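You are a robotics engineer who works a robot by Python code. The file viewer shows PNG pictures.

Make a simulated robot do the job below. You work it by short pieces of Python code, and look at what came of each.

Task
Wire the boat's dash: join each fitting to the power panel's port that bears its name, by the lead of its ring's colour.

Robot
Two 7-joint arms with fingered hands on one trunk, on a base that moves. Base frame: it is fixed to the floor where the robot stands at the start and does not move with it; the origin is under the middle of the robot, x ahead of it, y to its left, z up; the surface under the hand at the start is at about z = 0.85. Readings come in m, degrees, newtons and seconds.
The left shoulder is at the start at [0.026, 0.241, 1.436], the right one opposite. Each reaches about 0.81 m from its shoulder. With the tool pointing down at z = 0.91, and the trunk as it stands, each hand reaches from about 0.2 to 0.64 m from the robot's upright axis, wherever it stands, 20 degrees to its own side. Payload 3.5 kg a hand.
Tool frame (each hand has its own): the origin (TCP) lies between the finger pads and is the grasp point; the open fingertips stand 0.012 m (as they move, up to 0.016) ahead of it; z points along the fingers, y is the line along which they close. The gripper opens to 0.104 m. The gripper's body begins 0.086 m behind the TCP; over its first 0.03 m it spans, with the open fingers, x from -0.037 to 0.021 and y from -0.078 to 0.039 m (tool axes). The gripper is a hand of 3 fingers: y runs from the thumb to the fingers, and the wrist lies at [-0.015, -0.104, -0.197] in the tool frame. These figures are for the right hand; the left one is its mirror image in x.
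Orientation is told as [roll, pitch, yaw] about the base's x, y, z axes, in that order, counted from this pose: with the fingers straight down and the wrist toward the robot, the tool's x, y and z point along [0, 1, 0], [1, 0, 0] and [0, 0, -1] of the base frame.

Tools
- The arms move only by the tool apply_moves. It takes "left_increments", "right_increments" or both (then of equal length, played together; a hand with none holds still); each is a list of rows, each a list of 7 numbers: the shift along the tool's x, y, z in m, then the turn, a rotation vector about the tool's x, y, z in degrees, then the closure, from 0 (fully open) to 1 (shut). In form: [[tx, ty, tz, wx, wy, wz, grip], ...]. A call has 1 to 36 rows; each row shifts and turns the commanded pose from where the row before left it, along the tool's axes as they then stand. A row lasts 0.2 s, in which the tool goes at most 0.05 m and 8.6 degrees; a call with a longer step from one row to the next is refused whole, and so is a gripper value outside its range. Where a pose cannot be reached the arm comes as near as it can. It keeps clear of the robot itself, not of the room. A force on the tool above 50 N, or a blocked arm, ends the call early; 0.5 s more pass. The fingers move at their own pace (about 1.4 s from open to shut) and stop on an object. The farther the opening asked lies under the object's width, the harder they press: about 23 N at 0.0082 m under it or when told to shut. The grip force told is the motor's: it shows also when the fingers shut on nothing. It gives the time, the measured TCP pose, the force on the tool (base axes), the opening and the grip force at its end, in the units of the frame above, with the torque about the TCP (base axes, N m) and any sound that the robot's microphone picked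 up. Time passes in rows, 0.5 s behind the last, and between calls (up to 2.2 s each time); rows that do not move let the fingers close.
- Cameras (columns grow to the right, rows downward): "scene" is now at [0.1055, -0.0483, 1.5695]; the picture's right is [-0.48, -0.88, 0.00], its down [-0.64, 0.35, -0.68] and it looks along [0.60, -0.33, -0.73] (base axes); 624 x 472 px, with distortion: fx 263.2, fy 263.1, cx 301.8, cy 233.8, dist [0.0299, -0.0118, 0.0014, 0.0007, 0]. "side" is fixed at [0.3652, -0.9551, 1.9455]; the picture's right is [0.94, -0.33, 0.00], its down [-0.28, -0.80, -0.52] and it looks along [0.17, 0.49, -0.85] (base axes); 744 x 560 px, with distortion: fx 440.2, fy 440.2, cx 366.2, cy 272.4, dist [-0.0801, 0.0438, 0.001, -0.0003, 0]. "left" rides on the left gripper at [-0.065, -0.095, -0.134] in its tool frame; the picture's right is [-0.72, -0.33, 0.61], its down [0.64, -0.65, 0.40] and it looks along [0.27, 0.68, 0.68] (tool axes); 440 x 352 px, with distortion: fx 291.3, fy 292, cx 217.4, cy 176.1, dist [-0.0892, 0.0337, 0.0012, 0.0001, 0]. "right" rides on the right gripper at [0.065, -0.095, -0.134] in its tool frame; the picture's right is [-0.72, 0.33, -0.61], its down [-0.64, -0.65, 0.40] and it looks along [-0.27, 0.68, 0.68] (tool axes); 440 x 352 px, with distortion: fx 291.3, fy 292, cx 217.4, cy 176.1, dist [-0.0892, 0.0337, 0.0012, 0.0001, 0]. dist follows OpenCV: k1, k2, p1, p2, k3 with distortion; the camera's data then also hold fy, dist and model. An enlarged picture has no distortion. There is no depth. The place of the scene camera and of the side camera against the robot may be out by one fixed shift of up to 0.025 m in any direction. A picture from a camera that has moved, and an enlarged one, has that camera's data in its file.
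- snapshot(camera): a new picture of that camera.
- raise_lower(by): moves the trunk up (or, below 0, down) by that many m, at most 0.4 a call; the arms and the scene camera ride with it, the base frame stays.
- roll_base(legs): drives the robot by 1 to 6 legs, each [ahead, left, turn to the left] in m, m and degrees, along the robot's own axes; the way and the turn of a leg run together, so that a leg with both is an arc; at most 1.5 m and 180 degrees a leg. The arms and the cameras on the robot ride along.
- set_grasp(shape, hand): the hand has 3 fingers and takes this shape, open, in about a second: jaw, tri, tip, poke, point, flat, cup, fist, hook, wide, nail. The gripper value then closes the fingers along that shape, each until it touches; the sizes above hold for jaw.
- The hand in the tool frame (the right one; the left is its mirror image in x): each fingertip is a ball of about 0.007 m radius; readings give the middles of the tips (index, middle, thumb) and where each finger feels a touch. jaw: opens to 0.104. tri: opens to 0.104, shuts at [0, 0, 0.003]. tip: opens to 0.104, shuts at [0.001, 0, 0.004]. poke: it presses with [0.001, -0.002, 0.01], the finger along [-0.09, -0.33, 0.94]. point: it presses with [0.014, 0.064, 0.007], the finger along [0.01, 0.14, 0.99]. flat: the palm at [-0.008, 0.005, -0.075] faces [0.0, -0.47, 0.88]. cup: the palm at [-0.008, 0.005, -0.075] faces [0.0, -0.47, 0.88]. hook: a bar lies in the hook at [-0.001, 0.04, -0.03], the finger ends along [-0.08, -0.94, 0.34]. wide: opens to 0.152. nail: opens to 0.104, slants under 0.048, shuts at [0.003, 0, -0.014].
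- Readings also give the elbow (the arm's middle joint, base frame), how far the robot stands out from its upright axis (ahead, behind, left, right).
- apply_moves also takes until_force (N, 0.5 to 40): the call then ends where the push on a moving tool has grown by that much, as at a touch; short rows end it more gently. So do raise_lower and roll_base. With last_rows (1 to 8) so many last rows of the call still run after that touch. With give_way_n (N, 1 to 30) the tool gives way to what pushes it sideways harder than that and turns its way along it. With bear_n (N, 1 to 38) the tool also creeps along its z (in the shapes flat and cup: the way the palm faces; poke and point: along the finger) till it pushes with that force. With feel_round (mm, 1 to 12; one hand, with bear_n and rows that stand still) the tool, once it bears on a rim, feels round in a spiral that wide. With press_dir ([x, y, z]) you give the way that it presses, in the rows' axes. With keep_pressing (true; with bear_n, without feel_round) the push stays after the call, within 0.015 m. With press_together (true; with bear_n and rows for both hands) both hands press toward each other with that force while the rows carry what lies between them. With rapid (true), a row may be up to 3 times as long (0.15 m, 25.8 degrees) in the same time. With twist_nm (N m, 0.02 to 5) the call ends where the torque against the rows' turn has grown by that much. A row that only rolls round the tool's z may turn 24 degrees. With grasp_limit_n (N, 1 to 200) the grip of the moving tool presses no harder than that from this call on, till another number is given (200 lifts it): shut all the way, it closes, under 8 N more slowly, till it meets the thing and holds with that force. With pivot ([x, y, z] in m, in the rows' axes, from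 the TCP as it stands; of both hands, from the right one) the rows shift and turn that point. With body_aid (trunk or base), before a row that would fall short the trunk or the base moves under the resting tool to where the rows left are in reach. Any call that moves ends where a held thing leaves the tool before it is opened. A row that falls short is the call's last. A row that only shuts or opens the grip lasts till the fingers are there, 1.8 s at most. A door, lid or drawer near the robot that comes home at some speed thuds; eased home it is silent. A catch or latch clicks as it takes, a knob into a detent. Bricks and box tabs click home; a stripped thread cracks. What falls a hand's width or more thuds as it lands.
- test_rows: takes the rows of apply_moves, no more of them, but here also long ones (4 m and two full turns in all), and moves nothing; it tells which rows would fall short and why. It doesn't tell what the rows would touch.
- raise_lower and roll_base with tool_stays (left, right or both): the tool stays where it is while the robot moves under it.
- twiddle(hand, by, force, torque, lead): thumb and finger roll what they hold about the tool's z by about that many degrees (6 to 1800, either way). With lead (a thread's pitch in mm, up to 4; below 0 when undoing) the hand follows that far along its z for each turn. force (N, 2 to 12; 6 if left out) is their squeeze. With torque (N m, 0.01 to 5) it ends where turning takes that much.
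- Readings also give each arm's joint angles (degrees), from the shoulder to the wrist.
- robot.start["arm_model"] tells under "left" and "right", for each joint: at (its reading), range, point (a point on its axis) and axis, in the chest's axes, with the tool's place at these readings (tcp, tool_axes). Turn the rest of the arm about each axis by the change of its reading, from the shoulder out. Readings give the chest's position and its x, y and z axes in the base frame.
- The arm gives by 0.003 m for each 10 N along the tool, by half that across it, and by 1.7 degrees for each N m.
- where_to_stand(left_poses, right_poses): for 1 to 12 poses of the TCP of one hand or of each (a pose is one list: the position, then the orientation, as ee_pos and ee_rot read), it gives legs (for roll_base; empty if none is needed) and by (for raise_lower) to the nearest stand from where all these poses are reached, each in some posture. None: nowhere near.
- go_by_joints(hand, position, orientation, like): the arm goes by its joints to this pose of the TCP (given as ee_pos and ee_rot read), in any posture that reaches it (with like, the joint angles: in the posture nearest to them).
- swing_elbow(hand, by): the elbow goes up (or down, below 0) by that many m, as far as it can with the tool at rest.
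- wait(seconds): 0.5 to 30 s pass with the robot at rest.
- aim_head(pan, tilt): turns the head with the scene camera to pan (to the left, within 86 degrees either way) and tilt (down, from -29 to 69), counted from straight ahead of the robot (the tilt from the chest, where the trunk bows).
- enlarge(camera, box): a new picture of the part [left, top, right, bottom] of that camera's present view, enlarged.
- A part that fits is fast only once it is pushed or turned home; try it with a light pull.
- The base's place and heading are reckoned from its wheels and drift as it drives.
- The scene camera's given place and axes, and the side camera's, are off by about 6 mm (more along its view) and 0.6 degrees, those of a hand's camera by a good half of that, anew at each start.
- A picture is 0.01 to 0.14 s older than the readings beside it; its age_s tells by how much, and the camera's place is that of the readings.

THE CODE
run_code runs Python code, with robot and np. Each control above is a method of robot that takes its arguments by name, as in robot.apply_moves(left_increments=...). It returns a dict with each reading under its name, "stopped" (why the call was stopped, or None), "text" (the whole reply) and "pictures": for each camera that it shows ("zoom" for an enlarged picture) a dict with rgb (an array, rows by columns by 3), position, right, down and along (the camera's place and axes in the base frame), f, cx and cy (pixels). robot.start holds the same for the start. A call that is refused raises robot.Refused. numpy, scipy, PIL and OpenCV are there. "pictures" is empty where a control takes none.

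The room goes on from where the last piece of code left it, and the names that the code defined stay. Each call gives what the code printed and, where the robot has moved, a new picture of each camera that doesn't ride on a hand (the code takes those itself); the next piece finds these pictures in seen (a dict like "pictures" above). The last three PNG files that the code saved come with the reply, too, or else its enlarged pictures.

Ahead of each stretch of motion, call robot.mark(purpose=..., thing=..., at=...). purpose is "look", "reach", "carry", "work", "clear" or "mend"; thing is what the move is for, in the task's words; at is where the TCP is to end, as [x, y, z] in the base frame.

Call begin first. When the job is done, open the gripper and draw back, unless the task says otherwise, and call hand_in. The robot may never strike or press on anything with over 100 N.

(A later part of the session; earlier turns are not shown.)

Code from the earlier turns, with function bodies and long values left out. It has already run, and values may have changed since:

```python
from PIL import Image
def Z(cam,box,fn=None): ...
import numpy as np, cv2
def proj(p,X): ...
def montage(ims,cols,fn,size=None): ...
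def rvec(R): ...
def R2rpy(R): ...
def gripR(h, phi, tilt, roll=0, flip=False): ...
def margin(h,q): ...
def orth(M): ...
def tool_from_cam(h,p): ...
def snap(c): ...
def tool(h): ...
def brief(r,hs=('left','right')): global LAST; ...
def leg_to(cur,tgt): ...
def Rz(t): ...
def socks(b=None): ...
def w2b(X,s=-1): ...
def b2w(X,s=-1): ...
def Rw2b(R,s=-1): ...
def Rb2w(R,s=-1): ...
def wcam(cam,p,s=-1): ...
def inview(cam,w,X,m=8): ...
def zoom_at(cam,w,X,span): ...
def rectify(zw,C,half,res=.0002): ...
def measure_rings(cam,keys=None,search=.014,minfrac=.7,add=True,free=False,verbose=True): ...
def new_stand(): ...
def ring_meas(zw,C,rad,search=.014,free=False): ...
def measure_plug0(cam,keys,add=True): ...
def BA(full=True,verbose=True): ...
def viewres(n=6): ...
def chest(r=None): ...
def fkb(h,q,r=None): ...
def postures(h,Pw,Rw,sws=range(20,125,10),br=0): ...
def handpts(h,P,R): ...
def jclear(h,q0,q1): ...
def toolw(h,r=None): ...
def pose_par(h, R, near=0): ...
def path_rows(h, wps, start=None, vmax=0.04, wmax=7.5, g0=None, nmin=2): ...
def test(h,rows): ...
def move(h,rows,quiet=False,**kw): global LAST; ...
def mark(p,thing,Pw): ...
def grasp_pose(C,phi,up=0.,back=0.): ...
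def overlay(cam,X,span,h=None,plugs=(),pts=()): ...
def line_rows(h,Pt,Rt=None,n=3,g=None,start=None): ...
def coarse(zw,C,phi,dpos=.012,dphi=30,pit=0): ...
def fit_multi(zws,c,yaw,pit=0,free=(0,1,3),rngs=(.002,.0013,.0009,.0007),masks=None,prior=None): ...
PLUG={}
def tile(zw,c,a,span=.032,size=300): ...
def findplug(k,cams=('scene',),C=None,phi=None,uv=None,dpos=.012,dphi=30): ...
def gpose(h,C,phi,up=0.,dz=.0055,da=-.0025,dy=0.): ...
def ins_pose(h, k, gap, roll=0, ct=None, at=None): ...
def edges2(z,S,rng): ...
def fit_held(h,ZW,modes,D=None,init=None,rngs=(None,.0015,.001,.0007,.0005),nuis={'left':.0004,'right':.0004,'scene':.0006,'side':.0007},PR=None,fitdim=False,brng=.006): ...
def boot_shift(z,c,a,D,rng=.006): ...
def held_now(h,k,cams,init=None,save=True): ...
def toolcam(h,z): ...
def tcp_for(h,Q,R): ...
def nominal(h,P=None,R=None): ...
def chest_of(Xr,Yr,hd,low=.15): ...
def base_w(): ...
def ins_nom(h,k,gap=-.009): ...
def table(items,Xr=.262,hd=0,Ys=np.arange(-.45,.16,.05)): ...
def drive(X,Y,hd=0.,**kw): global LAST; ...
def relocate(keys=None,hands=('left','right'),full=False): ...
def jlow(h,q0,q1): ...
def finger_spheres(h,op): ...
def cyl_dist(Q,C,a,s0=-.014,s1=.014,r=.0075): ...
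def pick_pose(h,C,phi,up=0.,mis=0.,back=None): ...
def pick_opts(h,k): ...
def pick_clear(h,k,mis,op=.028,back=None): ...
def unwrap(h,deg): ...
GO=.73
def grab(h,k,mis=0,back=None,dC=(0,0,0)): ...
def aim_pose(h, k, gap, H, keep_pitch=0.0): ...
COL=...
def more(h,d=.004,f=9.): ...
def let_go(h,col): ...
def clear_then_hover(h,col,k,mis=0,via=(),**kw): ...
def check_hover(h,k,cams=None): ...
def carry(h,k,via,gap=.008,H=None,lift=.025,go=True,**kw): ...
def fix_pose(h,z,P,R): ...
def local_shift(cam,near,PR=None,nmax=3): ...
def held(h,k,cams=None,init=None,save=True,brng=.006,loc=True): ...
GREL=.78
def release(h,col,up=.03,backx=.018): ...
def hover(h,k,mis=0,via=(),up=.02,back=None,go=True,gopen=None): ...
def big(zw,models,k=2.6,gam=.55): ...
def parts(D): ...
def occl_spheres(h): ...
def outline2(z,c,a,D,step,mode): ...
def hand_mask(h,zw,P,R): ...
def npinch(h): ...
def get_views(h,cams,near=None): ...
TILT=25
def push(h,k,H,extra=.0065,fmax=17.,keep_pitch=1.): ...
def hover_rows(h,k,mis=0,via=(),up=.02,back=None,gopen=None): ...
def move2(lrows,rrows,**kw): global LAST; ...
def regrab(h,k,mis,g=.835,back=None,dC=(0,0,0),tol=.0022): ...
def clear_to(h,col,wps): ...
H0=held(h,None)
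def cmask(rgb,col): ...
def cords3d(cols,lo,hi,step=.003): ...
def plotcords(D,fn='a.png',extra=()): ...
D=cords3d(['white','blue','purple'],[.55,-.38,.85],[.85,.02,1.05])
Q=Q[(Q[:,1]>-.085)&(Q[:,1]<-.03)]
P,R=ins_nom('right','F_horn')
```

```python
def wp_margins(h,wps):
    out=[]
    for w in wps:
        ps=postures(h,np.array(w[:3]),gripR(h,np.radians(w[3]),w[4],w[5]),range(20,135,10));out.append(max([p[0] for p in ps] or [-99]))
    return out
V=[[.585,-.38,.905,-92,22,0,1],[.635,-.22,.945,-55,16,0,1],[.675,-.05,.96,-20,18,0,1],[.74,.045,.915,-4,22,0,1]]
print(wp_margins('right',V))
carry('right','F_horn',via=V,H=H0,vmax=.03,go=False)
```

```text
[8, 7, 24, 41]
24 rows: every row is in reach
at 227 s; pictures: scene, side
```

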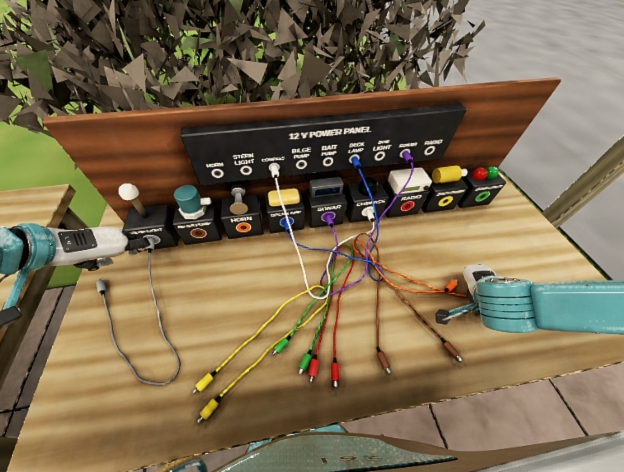

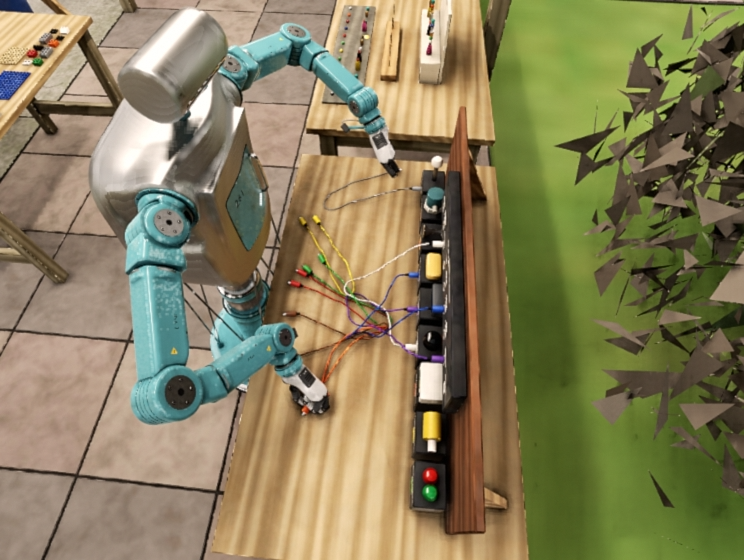

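```python
V=[[.595,-.39,.905,-82,21,0,1],[.64,-.23,.945,-38,16,0,1],[.675,-.05,.96,-14,18,0,1],[.74,.045,.915,-3,22,0,1]]
print(wp_margins('right',V))
r=carry('right','F_horn',via=V,H=H0,vmax=.03)
if r: H=held('right','F_horn',('right','scene'),H0['x'])
```

```text
[10, 11, 26, 41]
26 rows: every row is in reach
t 232.7 stopped None
right [0.7377, -0.2815, 0.8792] [-20.9, -0.1, 65.5] F [-0.8, 0.6, -0.2] open 0.0082 gf 10.8 q [74.4, 8.2, -100.6, 62.8, 86.2, -28.1, -44.2]
  * right_touch : [[0.0027, 0.0064, -0.0133], None, [0.0033, -0.0078, -0.0149]]
  * right joints allow a turn about the tool's z of : [0.0, -40.0]
   right shift [ 0.3 -0.   0.4] ['F_stern']
   scene shift [-0.1 -0.1 -0.2] ['F_bilge', 'P_stern', 'P_horn']
held: along,y,up mm [ 5.7 -0.1 -0.9] yaw,pitch [-1.4  9.3] sd [0.4 0.5] tip sd y,z 0.37 0.49 nuis [-0.1  0.3 -0.4  0.1]
tip-socket mm [-11.   -2.1   1.2] axis deg [-1.4  5.1]
at 234 s; pictures: scene, side, a.png
```

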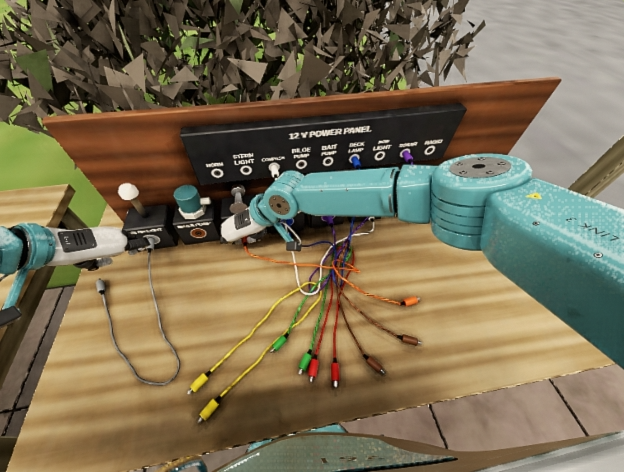

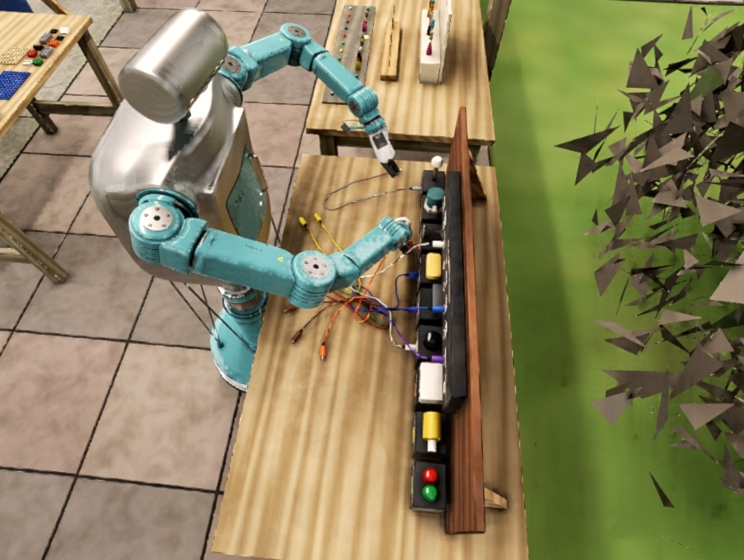

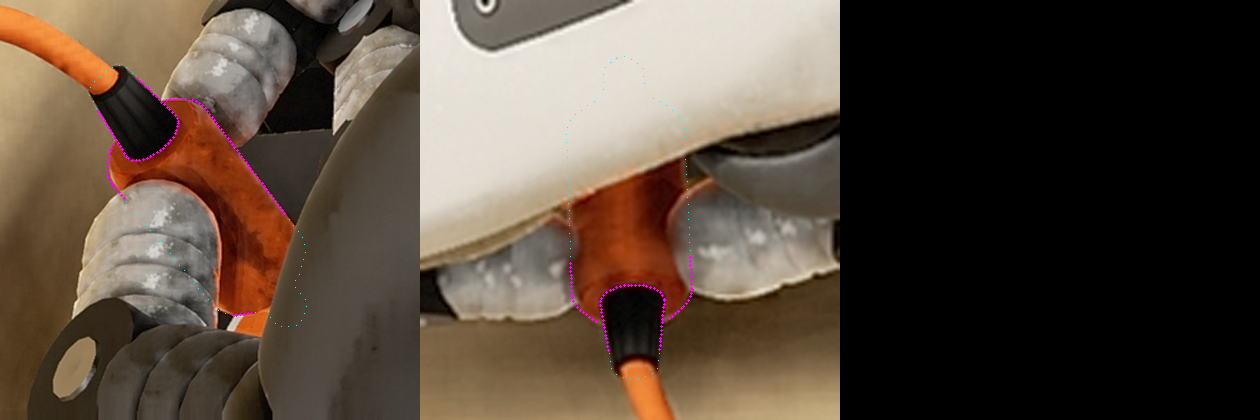

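```python
def push(h,k,H,extra=.0065,fmax=17.,keep_pitch=1.,go=True):
    P,R=H['PR'];sg=1 if h=='left' else -1
    P1,R1=aim_pose(h,k,.002,H,keep_pitch);n=int(np.clip(np.ceil(max(np.linalg.norm(P1-P)/.003,np.degrees(np.linalg.norm(rvec(R.T@R1)))/3)),2,6))
    rows=line_rows(h,P1,R1,n,start=(P,R))
    P2=P1+[.0035,0,0];P3=P2+[.0075+extra,sg*.0012,.0010]
    rows+=line_rows(h,P2,R1,2,start=(P1,R1))+line_rows(h,P3,R1,6,start=(P2,R1))
    if not test(h,rows) or not go: return None
    mark('work',COL[k[2:]]+' lead',P2+[.0075,0,0])
    r=move(h,rows,until_force=fmax);print('F',np.round(Rb2w(np.array(r[h+'_wrist_force'])),1),'heard',r.get('heard'))
    P,R=toolw(h);print('tip',np.round((P+R@H['ct']+R@H['at']*.023-socks()[k])*1000,1));return r
r=push('right','F_horn',H)
if r: H2=held('right','F_horn',('right','scene'),H['x'])
```

```text
11 rows: every row is in reach
t 238.5 stopped None
right [0.757, -0.2882, 0.8791] [-16.8, -0.2, 67.3] F [-9.0, 5.6, -0.1] open 0.0081 gf 23.0 q [71.3, 2.0, -91.4, 46.1, 99.9, -37.8, -66.0]
  * right_touch : [[0.0018, 0.0061, -0.0122], None, [0.0039, -0.0088, -0.0143]]
  * right joints allow a turn about the tool's z of : [10.0, -10.0]
  * heard : snap
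F [-10.5   1.4  -0.1] heard snap
tip [ 9.8  0.2 -0.4]
   right shift [ 0.4 -0.1  0.2] ['F_stern']
   scene shift [-0.1 -0.2 -0.1] ['F_deck', 'F_bilge', 'P_stern']
held: along,y,up mm [ 4.1 -0.1 -0.4] yaw,pitch [-3.2 10.2] sd [0.5 0.6] tip sd y,z 0.47 0.57 nuis [-0.   0.2 -0.2  0. ]
tip-socket mm [ 8.8 -0.7  0.7] axis deg [-1.3  1.9]
at 240 s; pictures: scene, side, a.png
```

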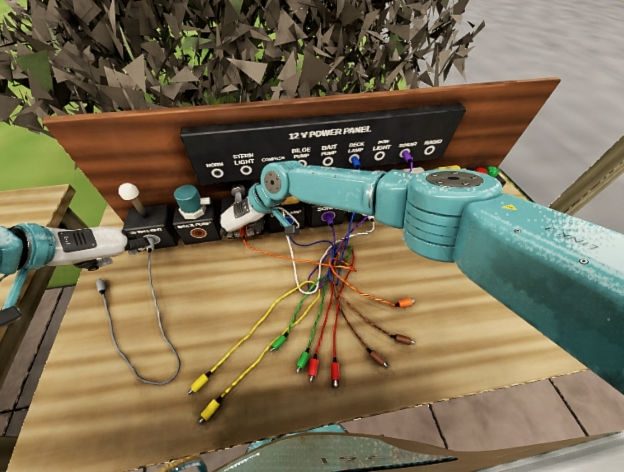

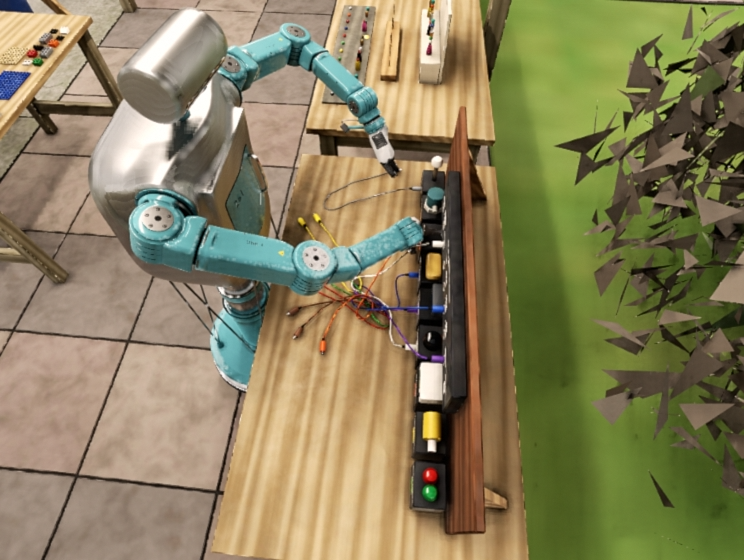

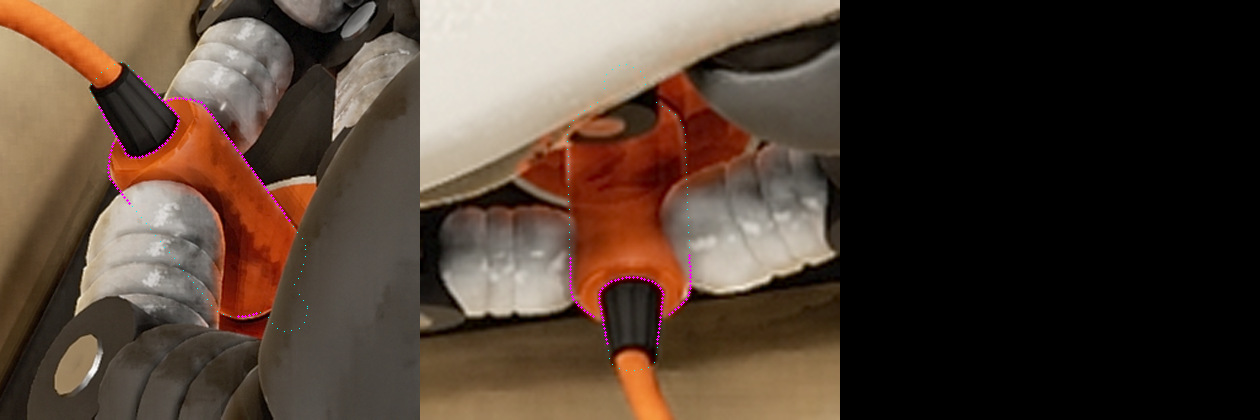

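```python
ims=[]
for k,uv,ph in (('orange2',(405,303),-95),('brown2',(404,340),-115),('brown1',(378,358),-140)):
    o,i=findplug(k,('scene','side'),uv=uv,phi=ph);ims+=i
montage(ims,4,'a.png')
z=Z('scene',[280,225,430,375],'b.png');z=Z('side',[280,265,400,365],'c.png')
table([('right','orange2'),('right','P_horn'),('right','brown1'),('right','brown2'),('right','F_bilge'),('right','P_bilge')],Xr=.254,Ys=np.arange(0,.16,.025))
table([('right','orange2'),('right','P_horn'),('right','brown1'),('right','brown2'),('right','F_bilge'),('right','P_bilge'),('left','P_stern'),('left','grey1')],Xr=.23,Ys=np.arange(0,.16,.025))
```

```text
orange2 scene [ 0.5867 -0.2788  0.8574] -84.9 score 0.99 err 0.13
orange2 side [ 0.5864 -0.2789  0.8574] -84.7 score 1.0 err 0.09
brown2 scene [ 0.516  -0.2437  0.8574] -115.6 score 0.96 err 0.17
brown2 side [ 0.5159 -0.2436  0.8574] -115.7 score 0.89 err 0.09
brown1 scene [ 0.4924 -0.1822  0.8574] -143.8 score 0.93 err 0.12
brown1 side [ 0.4925 -0.1822  0.8574] -143.7 score 0.82 err 0.16
                    0.00  0.03  0.05  0.08  0.10  0.12  0.15
right orange2         16    16    17    17    19    20    22
right P_horn          23    28    33    37    41    45    48
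right brown1           8     9    11    13    12    11    11
right brown2           9    11    14    13    13    13    14
right F_bilge          4    13    19    24    29    34    38
right P_bilge         51    52    52    51    50    48    46
                    0.00  0.03  0.05  0.08  0.10  0.12  0.15
right orange2         20    20    20    21    22    24    26
right P_horn          14    22    28    32    35    38    40
right brown1          14    14    14    13    12    12    12
right brown2          11    12    17    16    16    16    17
right F_bilge        -99   -99    11    19    25    29    34
right P_bilge         41    42    42    41    40    38    36
left  P_stern         36    32    28    23    16     3   -99
left  grey1           60    59    57    54    53    51    50
at 240 s; pictures: a.png, b.png, c.png
```

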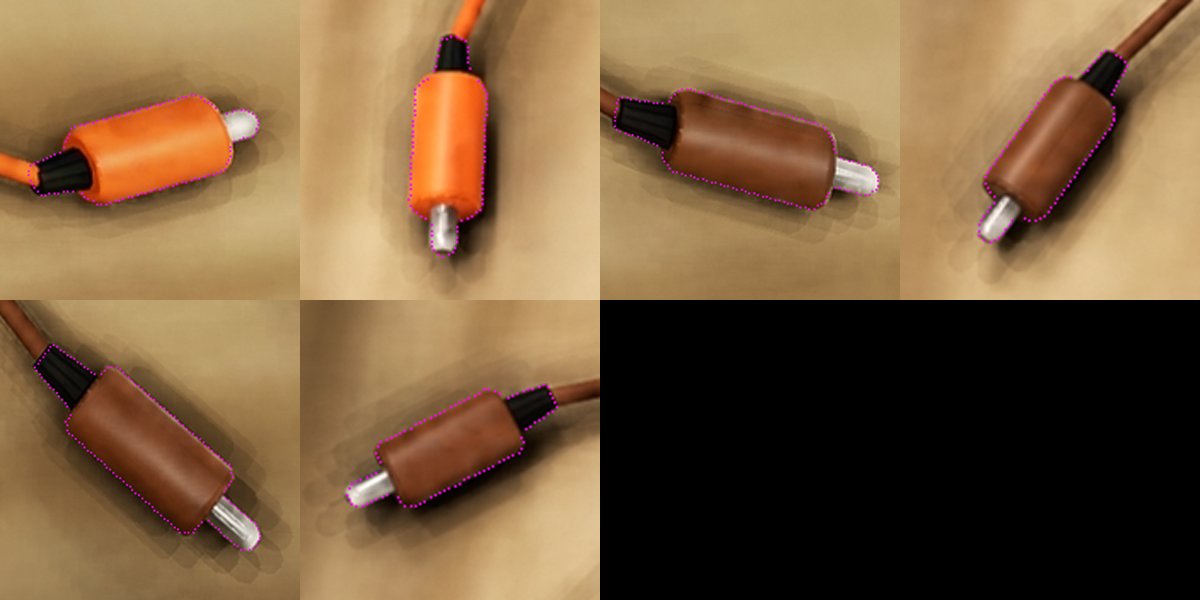

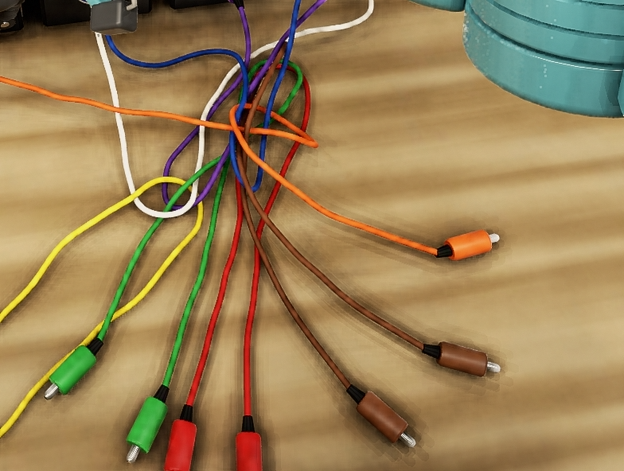

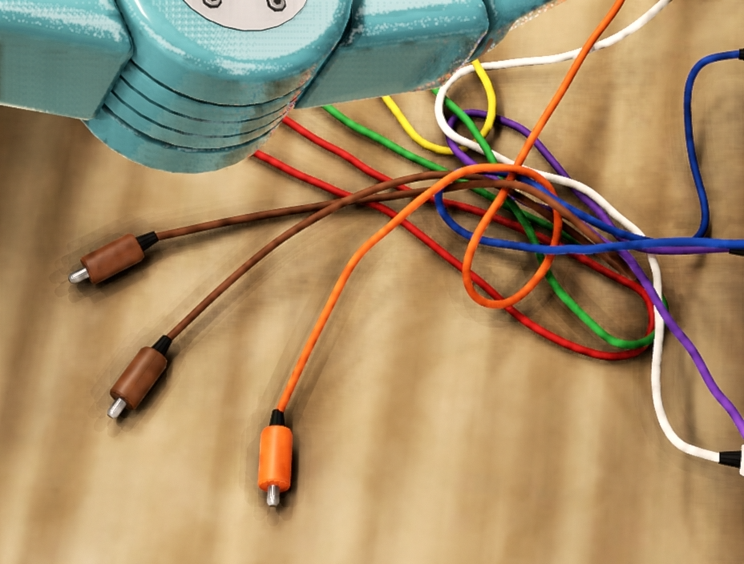

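```python
W=[[.725,.03,.955,-5,20,0,GREL],[.66,-.16,.975,-35,16,0,.75],[.60,-.372,.945,-82,22,0,GO]]
print(wp_margins('right',W))
r=clear_to('right','orange',W)
if r:
    mark('reach','orange lead',[.59,-.272,.945]);drive(.246,.10,0.);relocate()
```

```text
[45, 13, 4]
17 rows: every row is in reach
t 245.7 stopped None
right [0.3843, -0.586, 0.9451] [-22.0, 0.4, -16.6] F [0.1, -0.5, 0.3] open 0.0286 gf 0.0 q [67.3, 84.1, -100.4, 140.1, 13.2, -68.9, 63.6]
  * right joints allow a turn about the tool's z of : [50.0, -260.0]
leg [-0.007  0.102 -0.183] t 247.4 None None
stand [-0.008   0.0043 -0.4269] sd [0.4 0.6 0.7] rms last 0.57
rings [15, 6, 4] base [ 0.2488  0.0911 -0.5413]
scene 3 15 mean mm [-0.45  0.92] sd [0.14 0.1 ]
left 3 6 mean mm [0.35 1.24] sd [0.24 0.25]
right 3 4 mean mm [0.78 0.37] sd [0.12 0.19]
at 247 s; pictures: scene, side, 1303_zoom.png, 1304_zoom.png, 1305_zoom.png
```

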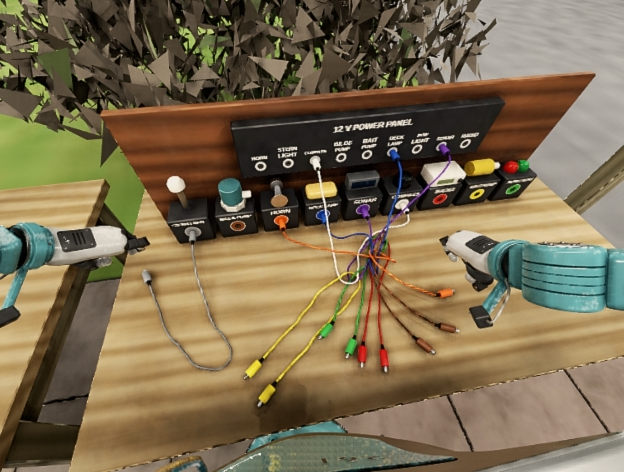

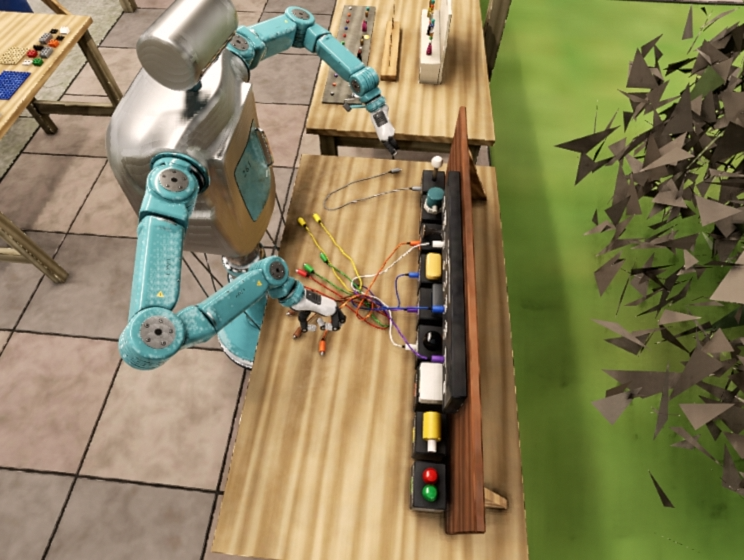

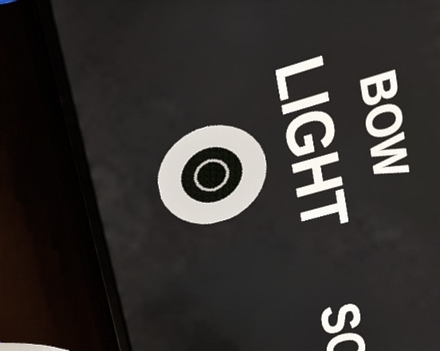

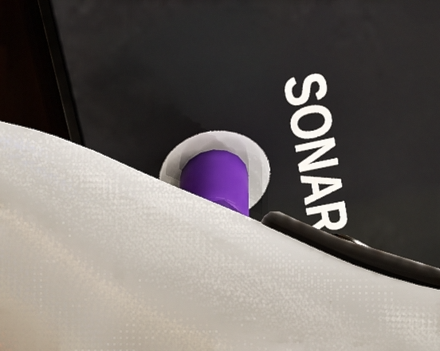

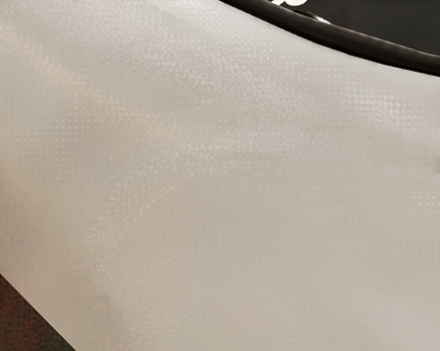

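```python
o,i=findplug('orange2',('scene','side'),dpos=.008,dphi=10);pick_opts('right','orange2')
C,ph=PLUG['orange2'];G1,Rg=pick_pose('right',C,ph,.02,0)
rows=path_rows('right',[[*G1,np.degrees(ph),TILT,0,GO]],vmax=.03);mark('reach','orange lead',pick_pose('right',C,ph)[0])
if test('right',rows):
    r=move('right',rows);dC=check_hover('right','orange2',('right','side'))
```

```text
orange2 scene [ 0.5864 -0.2796  0.8574] -85.0 score 0.94 err 0.13
orange2 side [ 0.5853 -0.2789  0.8574] -84.7 score 0.99 err 0.13
orange2 mis -20 clear (15.8, 'brown2') margin 21
orange2 mis -10 clear (17.2, 'brown2') margin 19
orange2 mis 0 clear (19.9, 'brown2') margin 19
orange2 mis 10 clear (24.5, 'brown2') margin 19
orange2 mis 20 clear (29.9, 'brown2') margin 20
5 rows: every row is in reach
t 248.9 stopped None
right [0.4139, -0.4853, 0.8674] [-25.0, -0.1, -19.3] F [0.0, 0.7, 0.2] open 0.0286 gf 0.0 q [58.5, 71.9, -107.4, 129.1, -1.9, -72.9, 76.7]
  * right joints allow a turn about the tool's z of : [50.0, -260.0]
orange2 right [ 0.5872 -0.2798  0.8574] -84.4 score 0.59 err 0.11
orange2 side [ 0.5853 -0.2785  0.8574] -84.6 score 0.89 err 0.15
hand cam - planned [ 0.8 -0.1  0. ] 0.6
at 249 s; pictures: scene, side, a.png
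```

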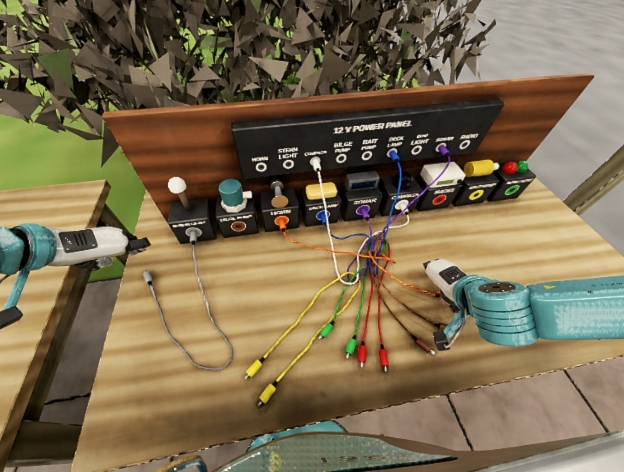

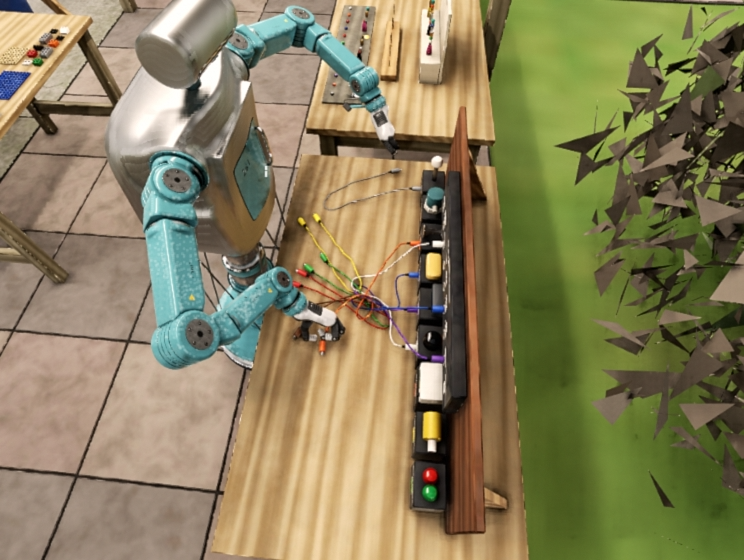

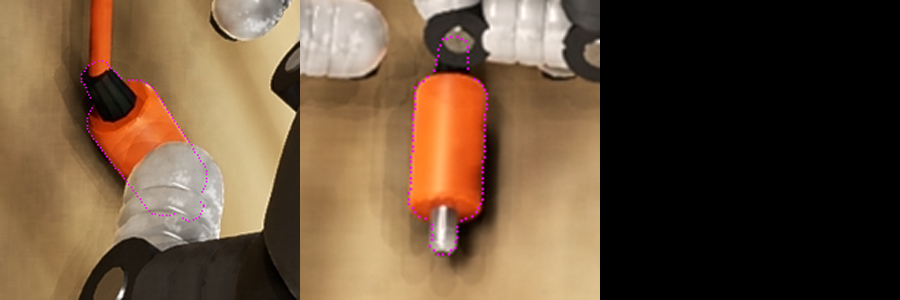

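```python
r=grab('right','orange2',0,back=.0085,dC=dC*.3)
if r:
    H0=held('right',None);print(np.round(H0['x'],4))
    V=[[.62,-.225,.92,-55,18,0,1],[.675,-.10,.98,-20,18,0,1],[.76,.045,1.01,-4,22,0,1]]
    print(wp_margins('right',V));carry('right','P_horn',via=V,H=H0,vmax=.03,go=False)
```

```text
touch [[0.0056, 0.0162, -0.0062], None, None] dz 0.3 err [-0.1 -0.4] True
t 252.3 stopped None
right [0.41, -0.493, 0.846] [-24.9, 0.3, -19.5] F [1.1, 0.2, 0.6] open 0.0104 gf 10.4 q [56.3, 70.8, -107.5, 125.0, -3.7, -70.2, 78.6]
  * right_touch : [[0.0025, 0.0063, -0.0113], None, [0.0017, -0.0083, -0.0124]]
  * right joints allow a turn about the tool's z of : [60.0, -260.0]
held: along,y,up mm [ 5.6 -0.1  0.2] yaw,pitch [-2.5  2.5] sd [0.5 0.5] tip sd y,z 0.44 0.48 nuis [0.1 0.2]
[ 0.0056 -0.0001  0.0002 -0.044   0.0441  0.0001  0.0002]
[13, 20, 45]
21 rows: every row is in reach
at 252 s; pictures: scene, side, a.png
```

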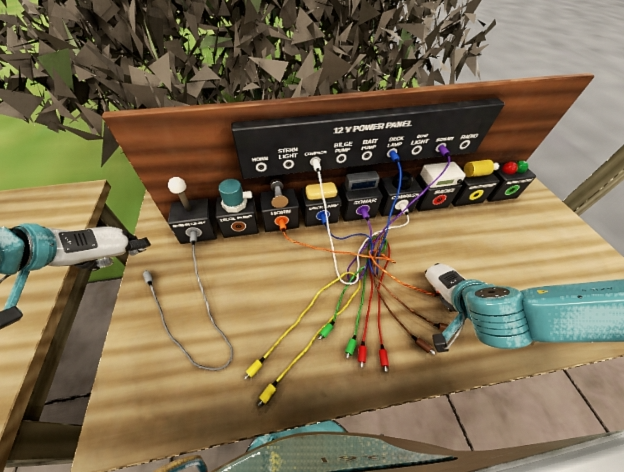

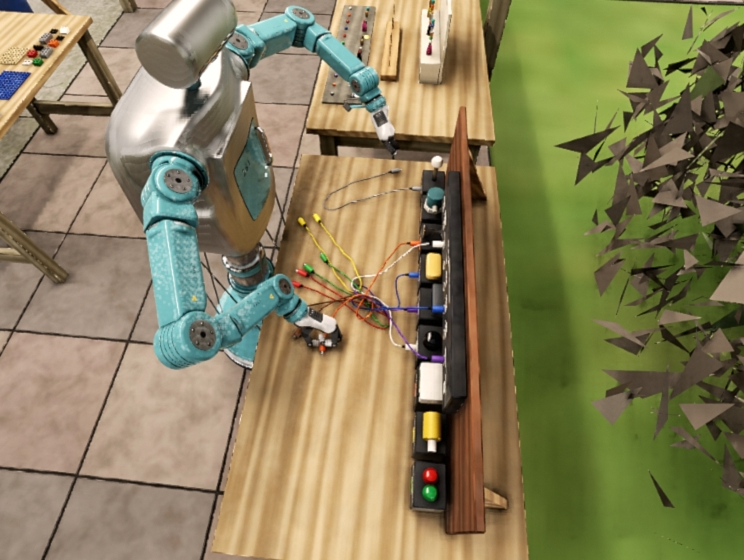

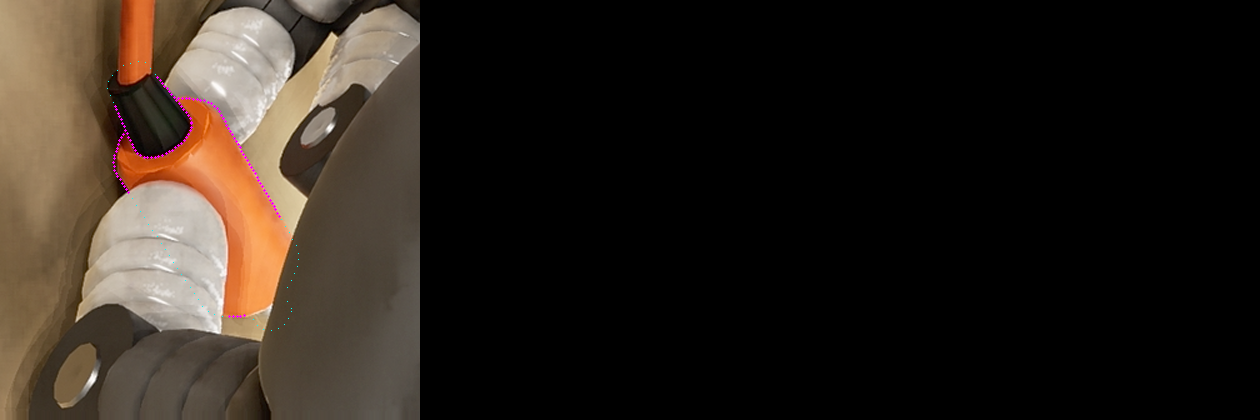

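```python
r=carry('right','P_horn',via=V,H=H0,vmax=.03)
if r: H=held('right','P_horn',('right','scene'),H0['x']);z=Z('scene',[240,130,460,380],'b.png')
```

```text
21 rows: every row is in reach
t 257.1 stopped None
right [0.798, -0.27, 1.0135] [-21.3, 0.0, 65.4] F [0.6, 0.2, -0.5] open 0.0068 gf 10.3 q [87.4, 16.7, -93.9, 65.2, 101.8, -42.2, -56.0]
  * right_touch : [[0.002, 0.006, -0.0122], None, [0.0018, -0.0094, -0.013]]
  * right joints allow a turn about the tool's z of : [10.0, -40.0]
   right shift [-0.1  0.6  0.4] ['F_bilge']
   scene shift [-0.8  0.7 -0.4] ['P_stern', 'F_horn', 'F_bilge']
held: along,y,up mm [ 6.5 -0.1 -1. ] yaw,pitch [0.5 4.5] sd [0.4 0.5] tip sd y,z 0.38 0.47 nuis [-0.1  0.3 -0.4 -0. ]
tip-socket mm [-9.1  0.4 -0.9] axis deg [0.3 0.7]
at 258 s; pictures: scene, side, a.png, b.png
```

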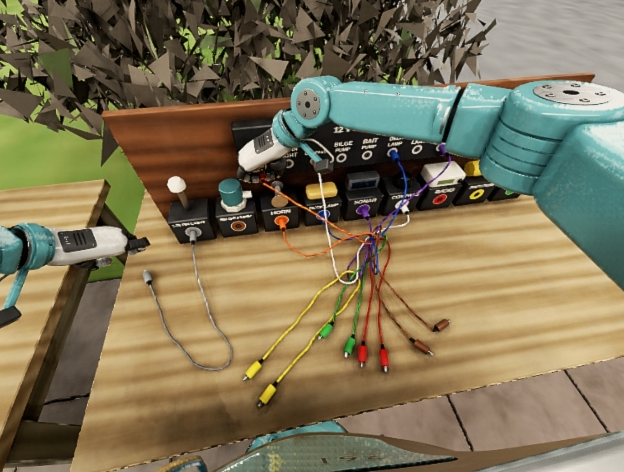

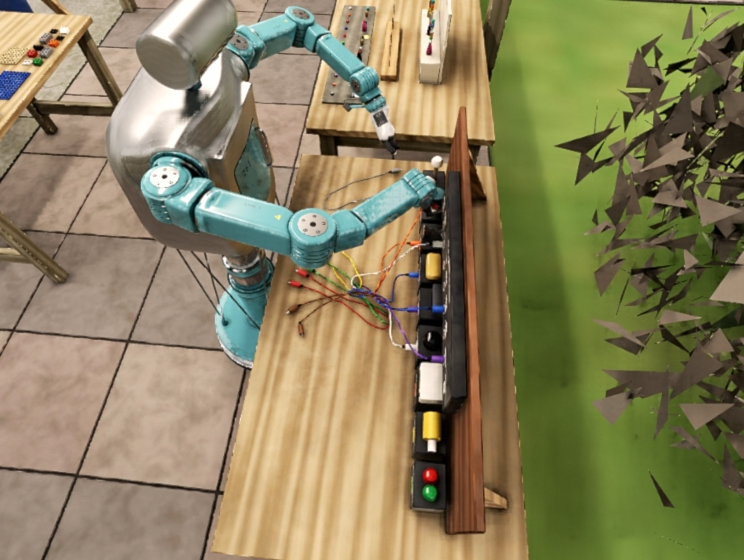

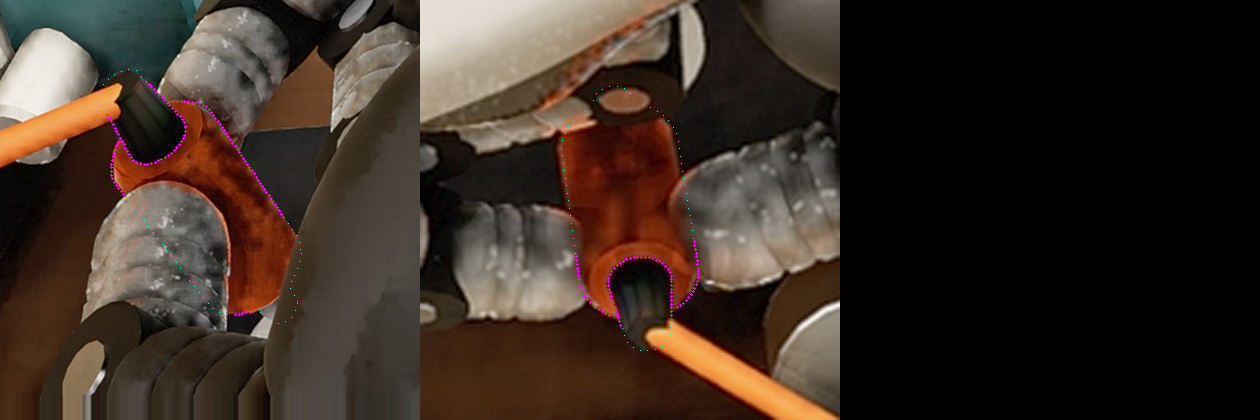

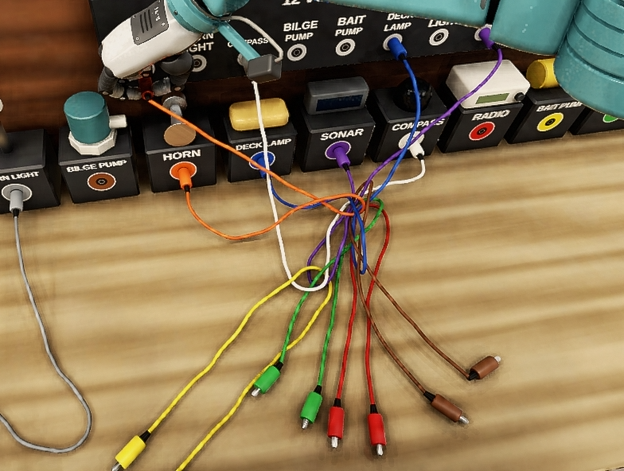

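```python
r=push('right','P_horn',H)
if r: H2=held('right','P_horn',('right','scene'),H['x'])
```

```text
11 rows: every row is in reach
t 260.3 stopped None
right [0.8168, -0.2792, 1.0132] [-21.2, 0.0, 65.3] F [-10.5, 4.8, -2.0] open 0.0072 gf 23.3 q [86.4, 12.4, -91.9, 55.1, 105.7, -44.8, -63.4]
  * right_touch : [[0.0028, 0.0057, -0.0116], None, [0.0047, -0.0078, -0.0126]]
  * right joints allow a turn about the tool's z of : [10.0, -20.0]
  * heard : snap
F [-11.5   0.   -2. ] heard snap
tip [11.7 -0.2  0.3]
   right shift [-0.9  0.9 -0. ] ['F_horn']
   scene shift [-0.7  0.7 -0.4] ['P_stern', 'F_horn', 'F_bilge']
held: along,y,up mm [ 4.4 -0.1 -1.1] yaw,pitch [-2.7  4.6] sd [0.6 0.6] tip sd y,z 0.54 0.59 nuis [-0.2  0.2 -0.4 -0.2]
tip-socket mm [ 8.7 -0.8  0.2] axis deg [-3.   0.8]
at 260 s; pictures: scene, side, a.png
```

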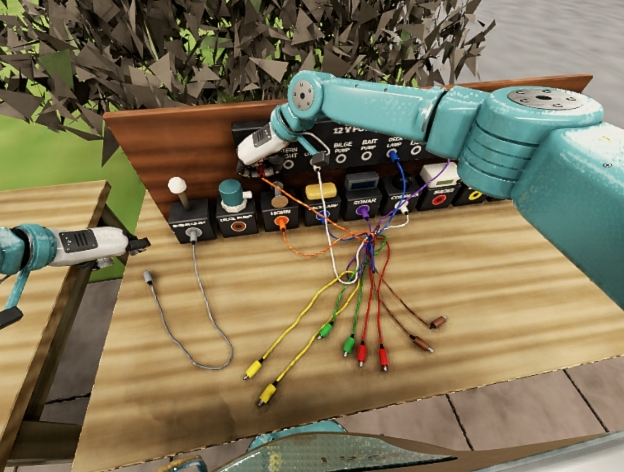

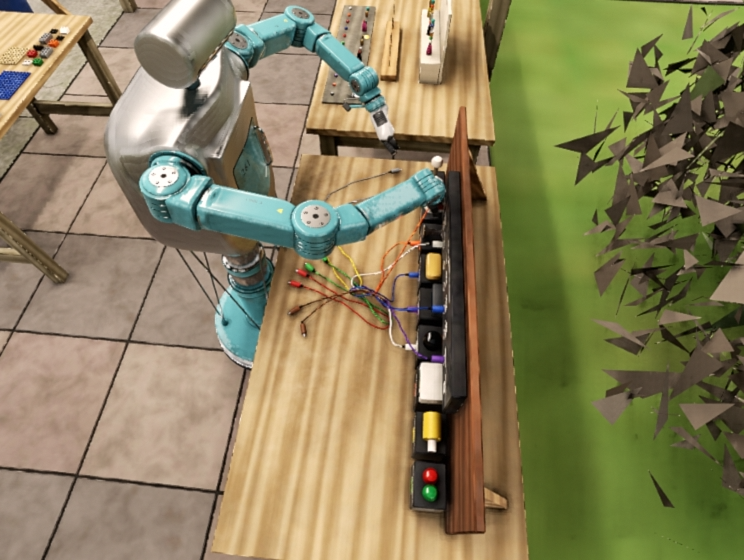

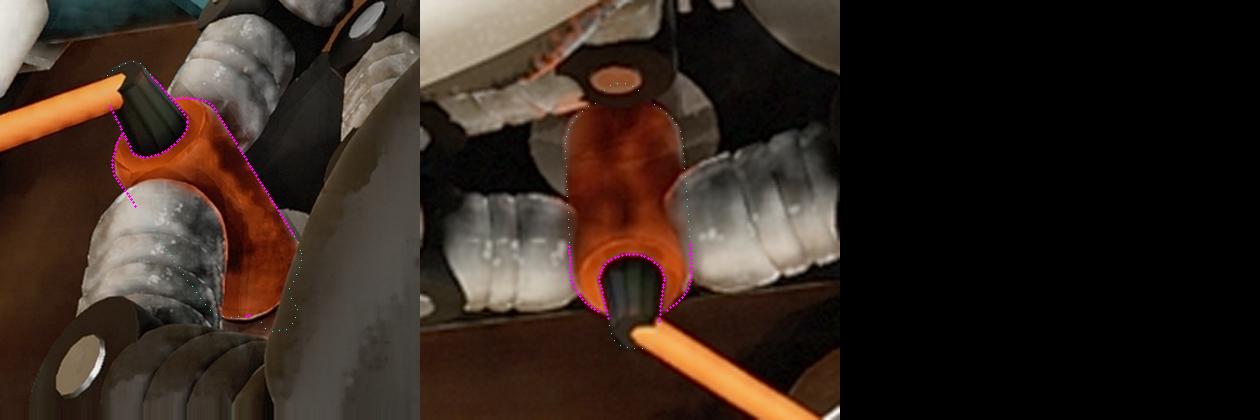

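```python
ims=[]
for k,uv,ph in (('brown2',(438,323),-65),('brown1',(422,346),-135)):
    o,i=findplug(k,('scene','side'),uv=uv,phi=ph);ims+=i
montage(ims,4,'a.png')
z=Z('scene',[335,212,410,290],'b.png');z=Z('side',[335,275,415,335],'c.png')
pick_opts('right','brown1');pick_opts('right','brown2')
```

```text
brown2 scene [ 0.5281 -0.2344  0.8574] -71.7 score 0.97 err 0.26
brown2 side [ 0.5274 -0.2337  0.8574] -71.6 score 0.73 err 0.24
brown1 scene [ 0.4954 -0.1806  0.8574] -139.6 score 0.91 err 0.1
brown1 side [ 0.4949 -0.1799  0.8574] -139.5 score 0.74 err 0.16
brown1 mis -20 clear (-1.3, 'brown2') margin 13
brown1 mis -10 clear (1.7, 'brown2') margin 14
brown1 mis 0 clear (6.8, 'brown2') margin 12
brown1 mis 10 clear (12.8, 'brown2') margin 10
brown1 mis 20 clear (18.6, 'brown2') margin 9
brown2 mis -20 clear (18.0, 'brown1') margin 11
brown2 mis -10 clear (23.4, 'brown1') margin 11
brown2 mis 0 clear (28.8, 'brown1') margin 11
brown2 mis 10 clear (34.3, 'brown1') margin 11
brown2 mis 20 clear (38.1, 'brown1') margin 13
at 260 s; pictures: a.png, b.png, c.png
```

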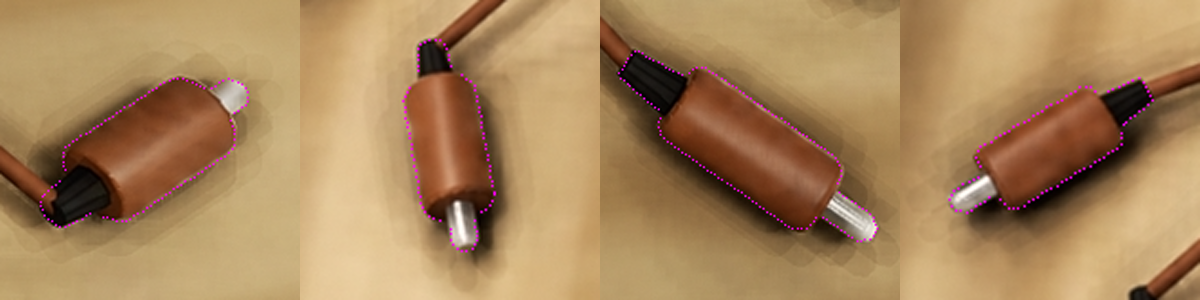

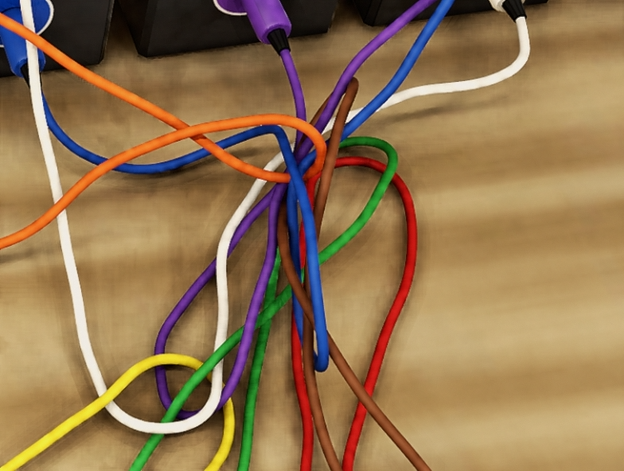

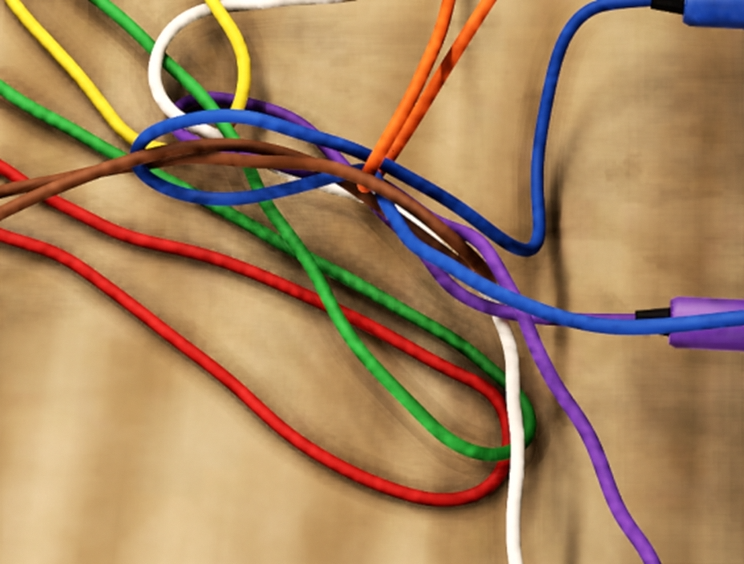

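```python
z=Z('scene',[355,218,395,258],'a.png');z=Z('side',[366,288,402,316],'b.png')
D=cords3d(['orange','blue','purple','brown'],[.58,-.26,.85],[.82,-.04,1.0],.002);plotcords(D,'c.png')
```

```text
at 260 s; pictures: a.png, b.png, c.png
```

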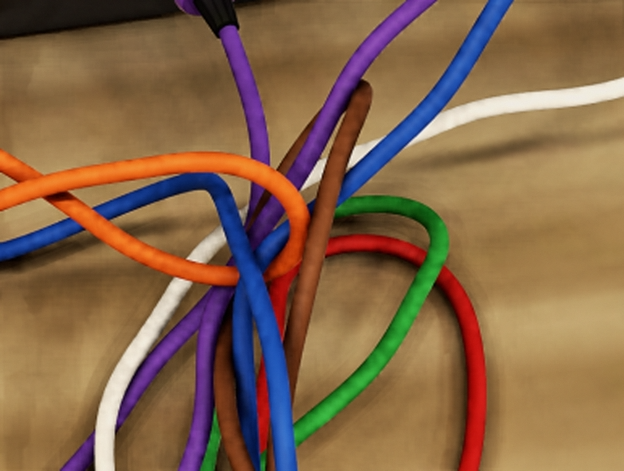

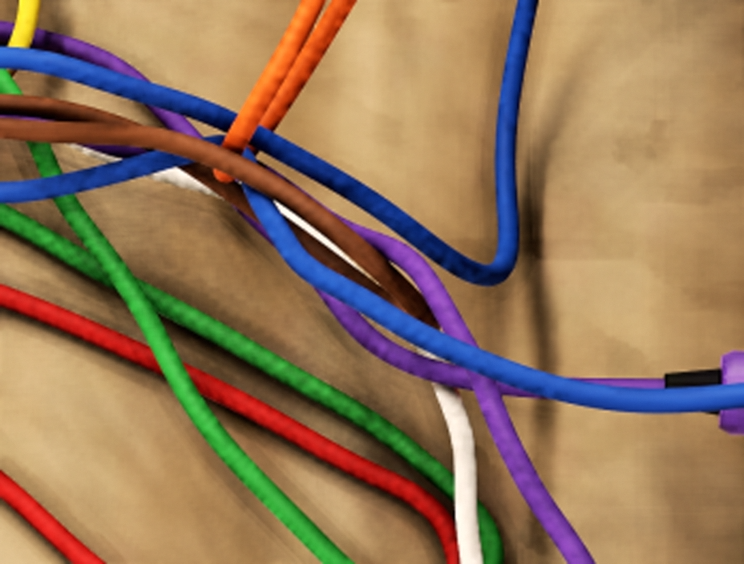

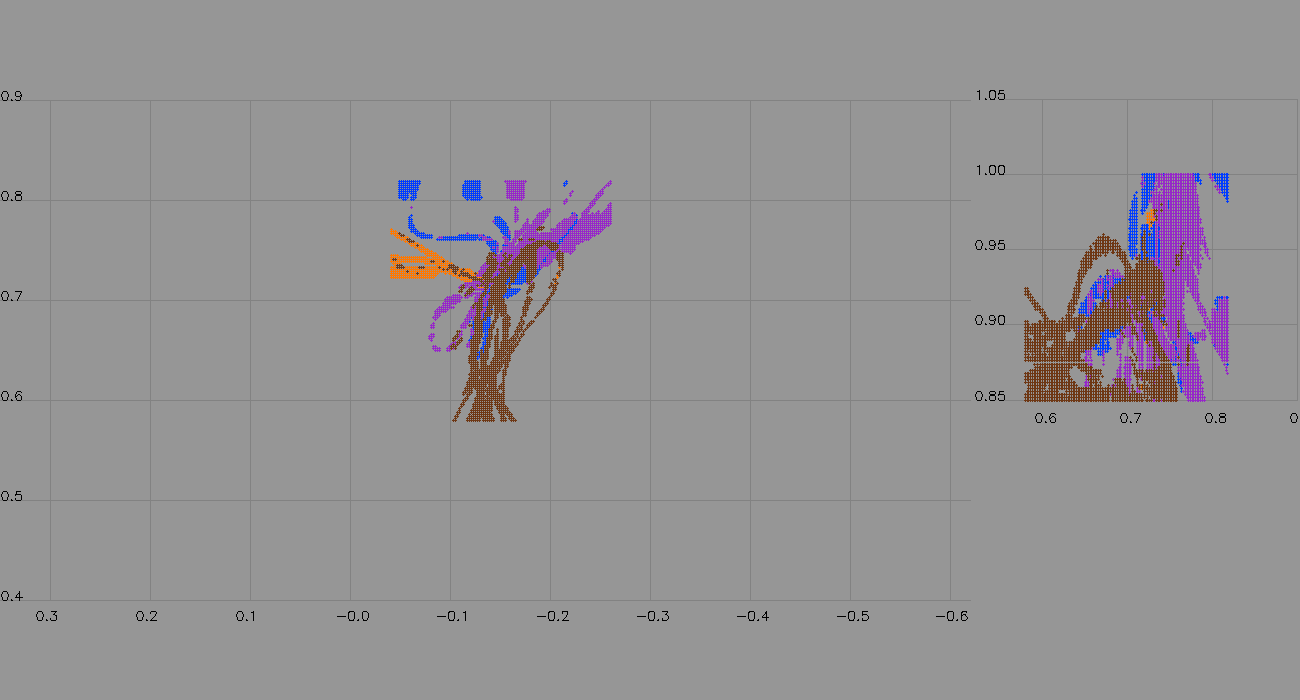

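```python
h='right';C,ph=PLUG['brown1'];mis=4
G1,_=pick_pose(h,C,ph,.02,mis,.0085);phd=np.degrees(ph)+mis
pre,v0=release(h,'orange')
for W in ([[.77,.03,1.05,-8,18,0,GREL],[.67,-.10,1.0,-40,10,0,.76],[.57,-.17,.925,-95,12,0,.74],[*(G1+[.012,.004,.02]),phd+8,22,0,GO],[*G1,phd,TILT,0,GO]],
          [[.77,.03,1.05,-8,18,0,GREL],[.68,-.12,1.01,-45,10,0,.76],[.58,-.22,.93,-105,15,0,.74],[*(G1+[.012,-.004,.02]),phd+3,25,0,GO],[*G1,phd,TILT,0,GO]]):
    print(wp_margins(h,W));rows=path_rows(h,[v0]+W);test(h,rows)
```

```text
[48, 17, 1, 9, 10]
24 rows: every row is in reach
[48, 18, 4, 9, 10]
24 rows: every row is in reach
at 260 s; pictures: scene, side
```

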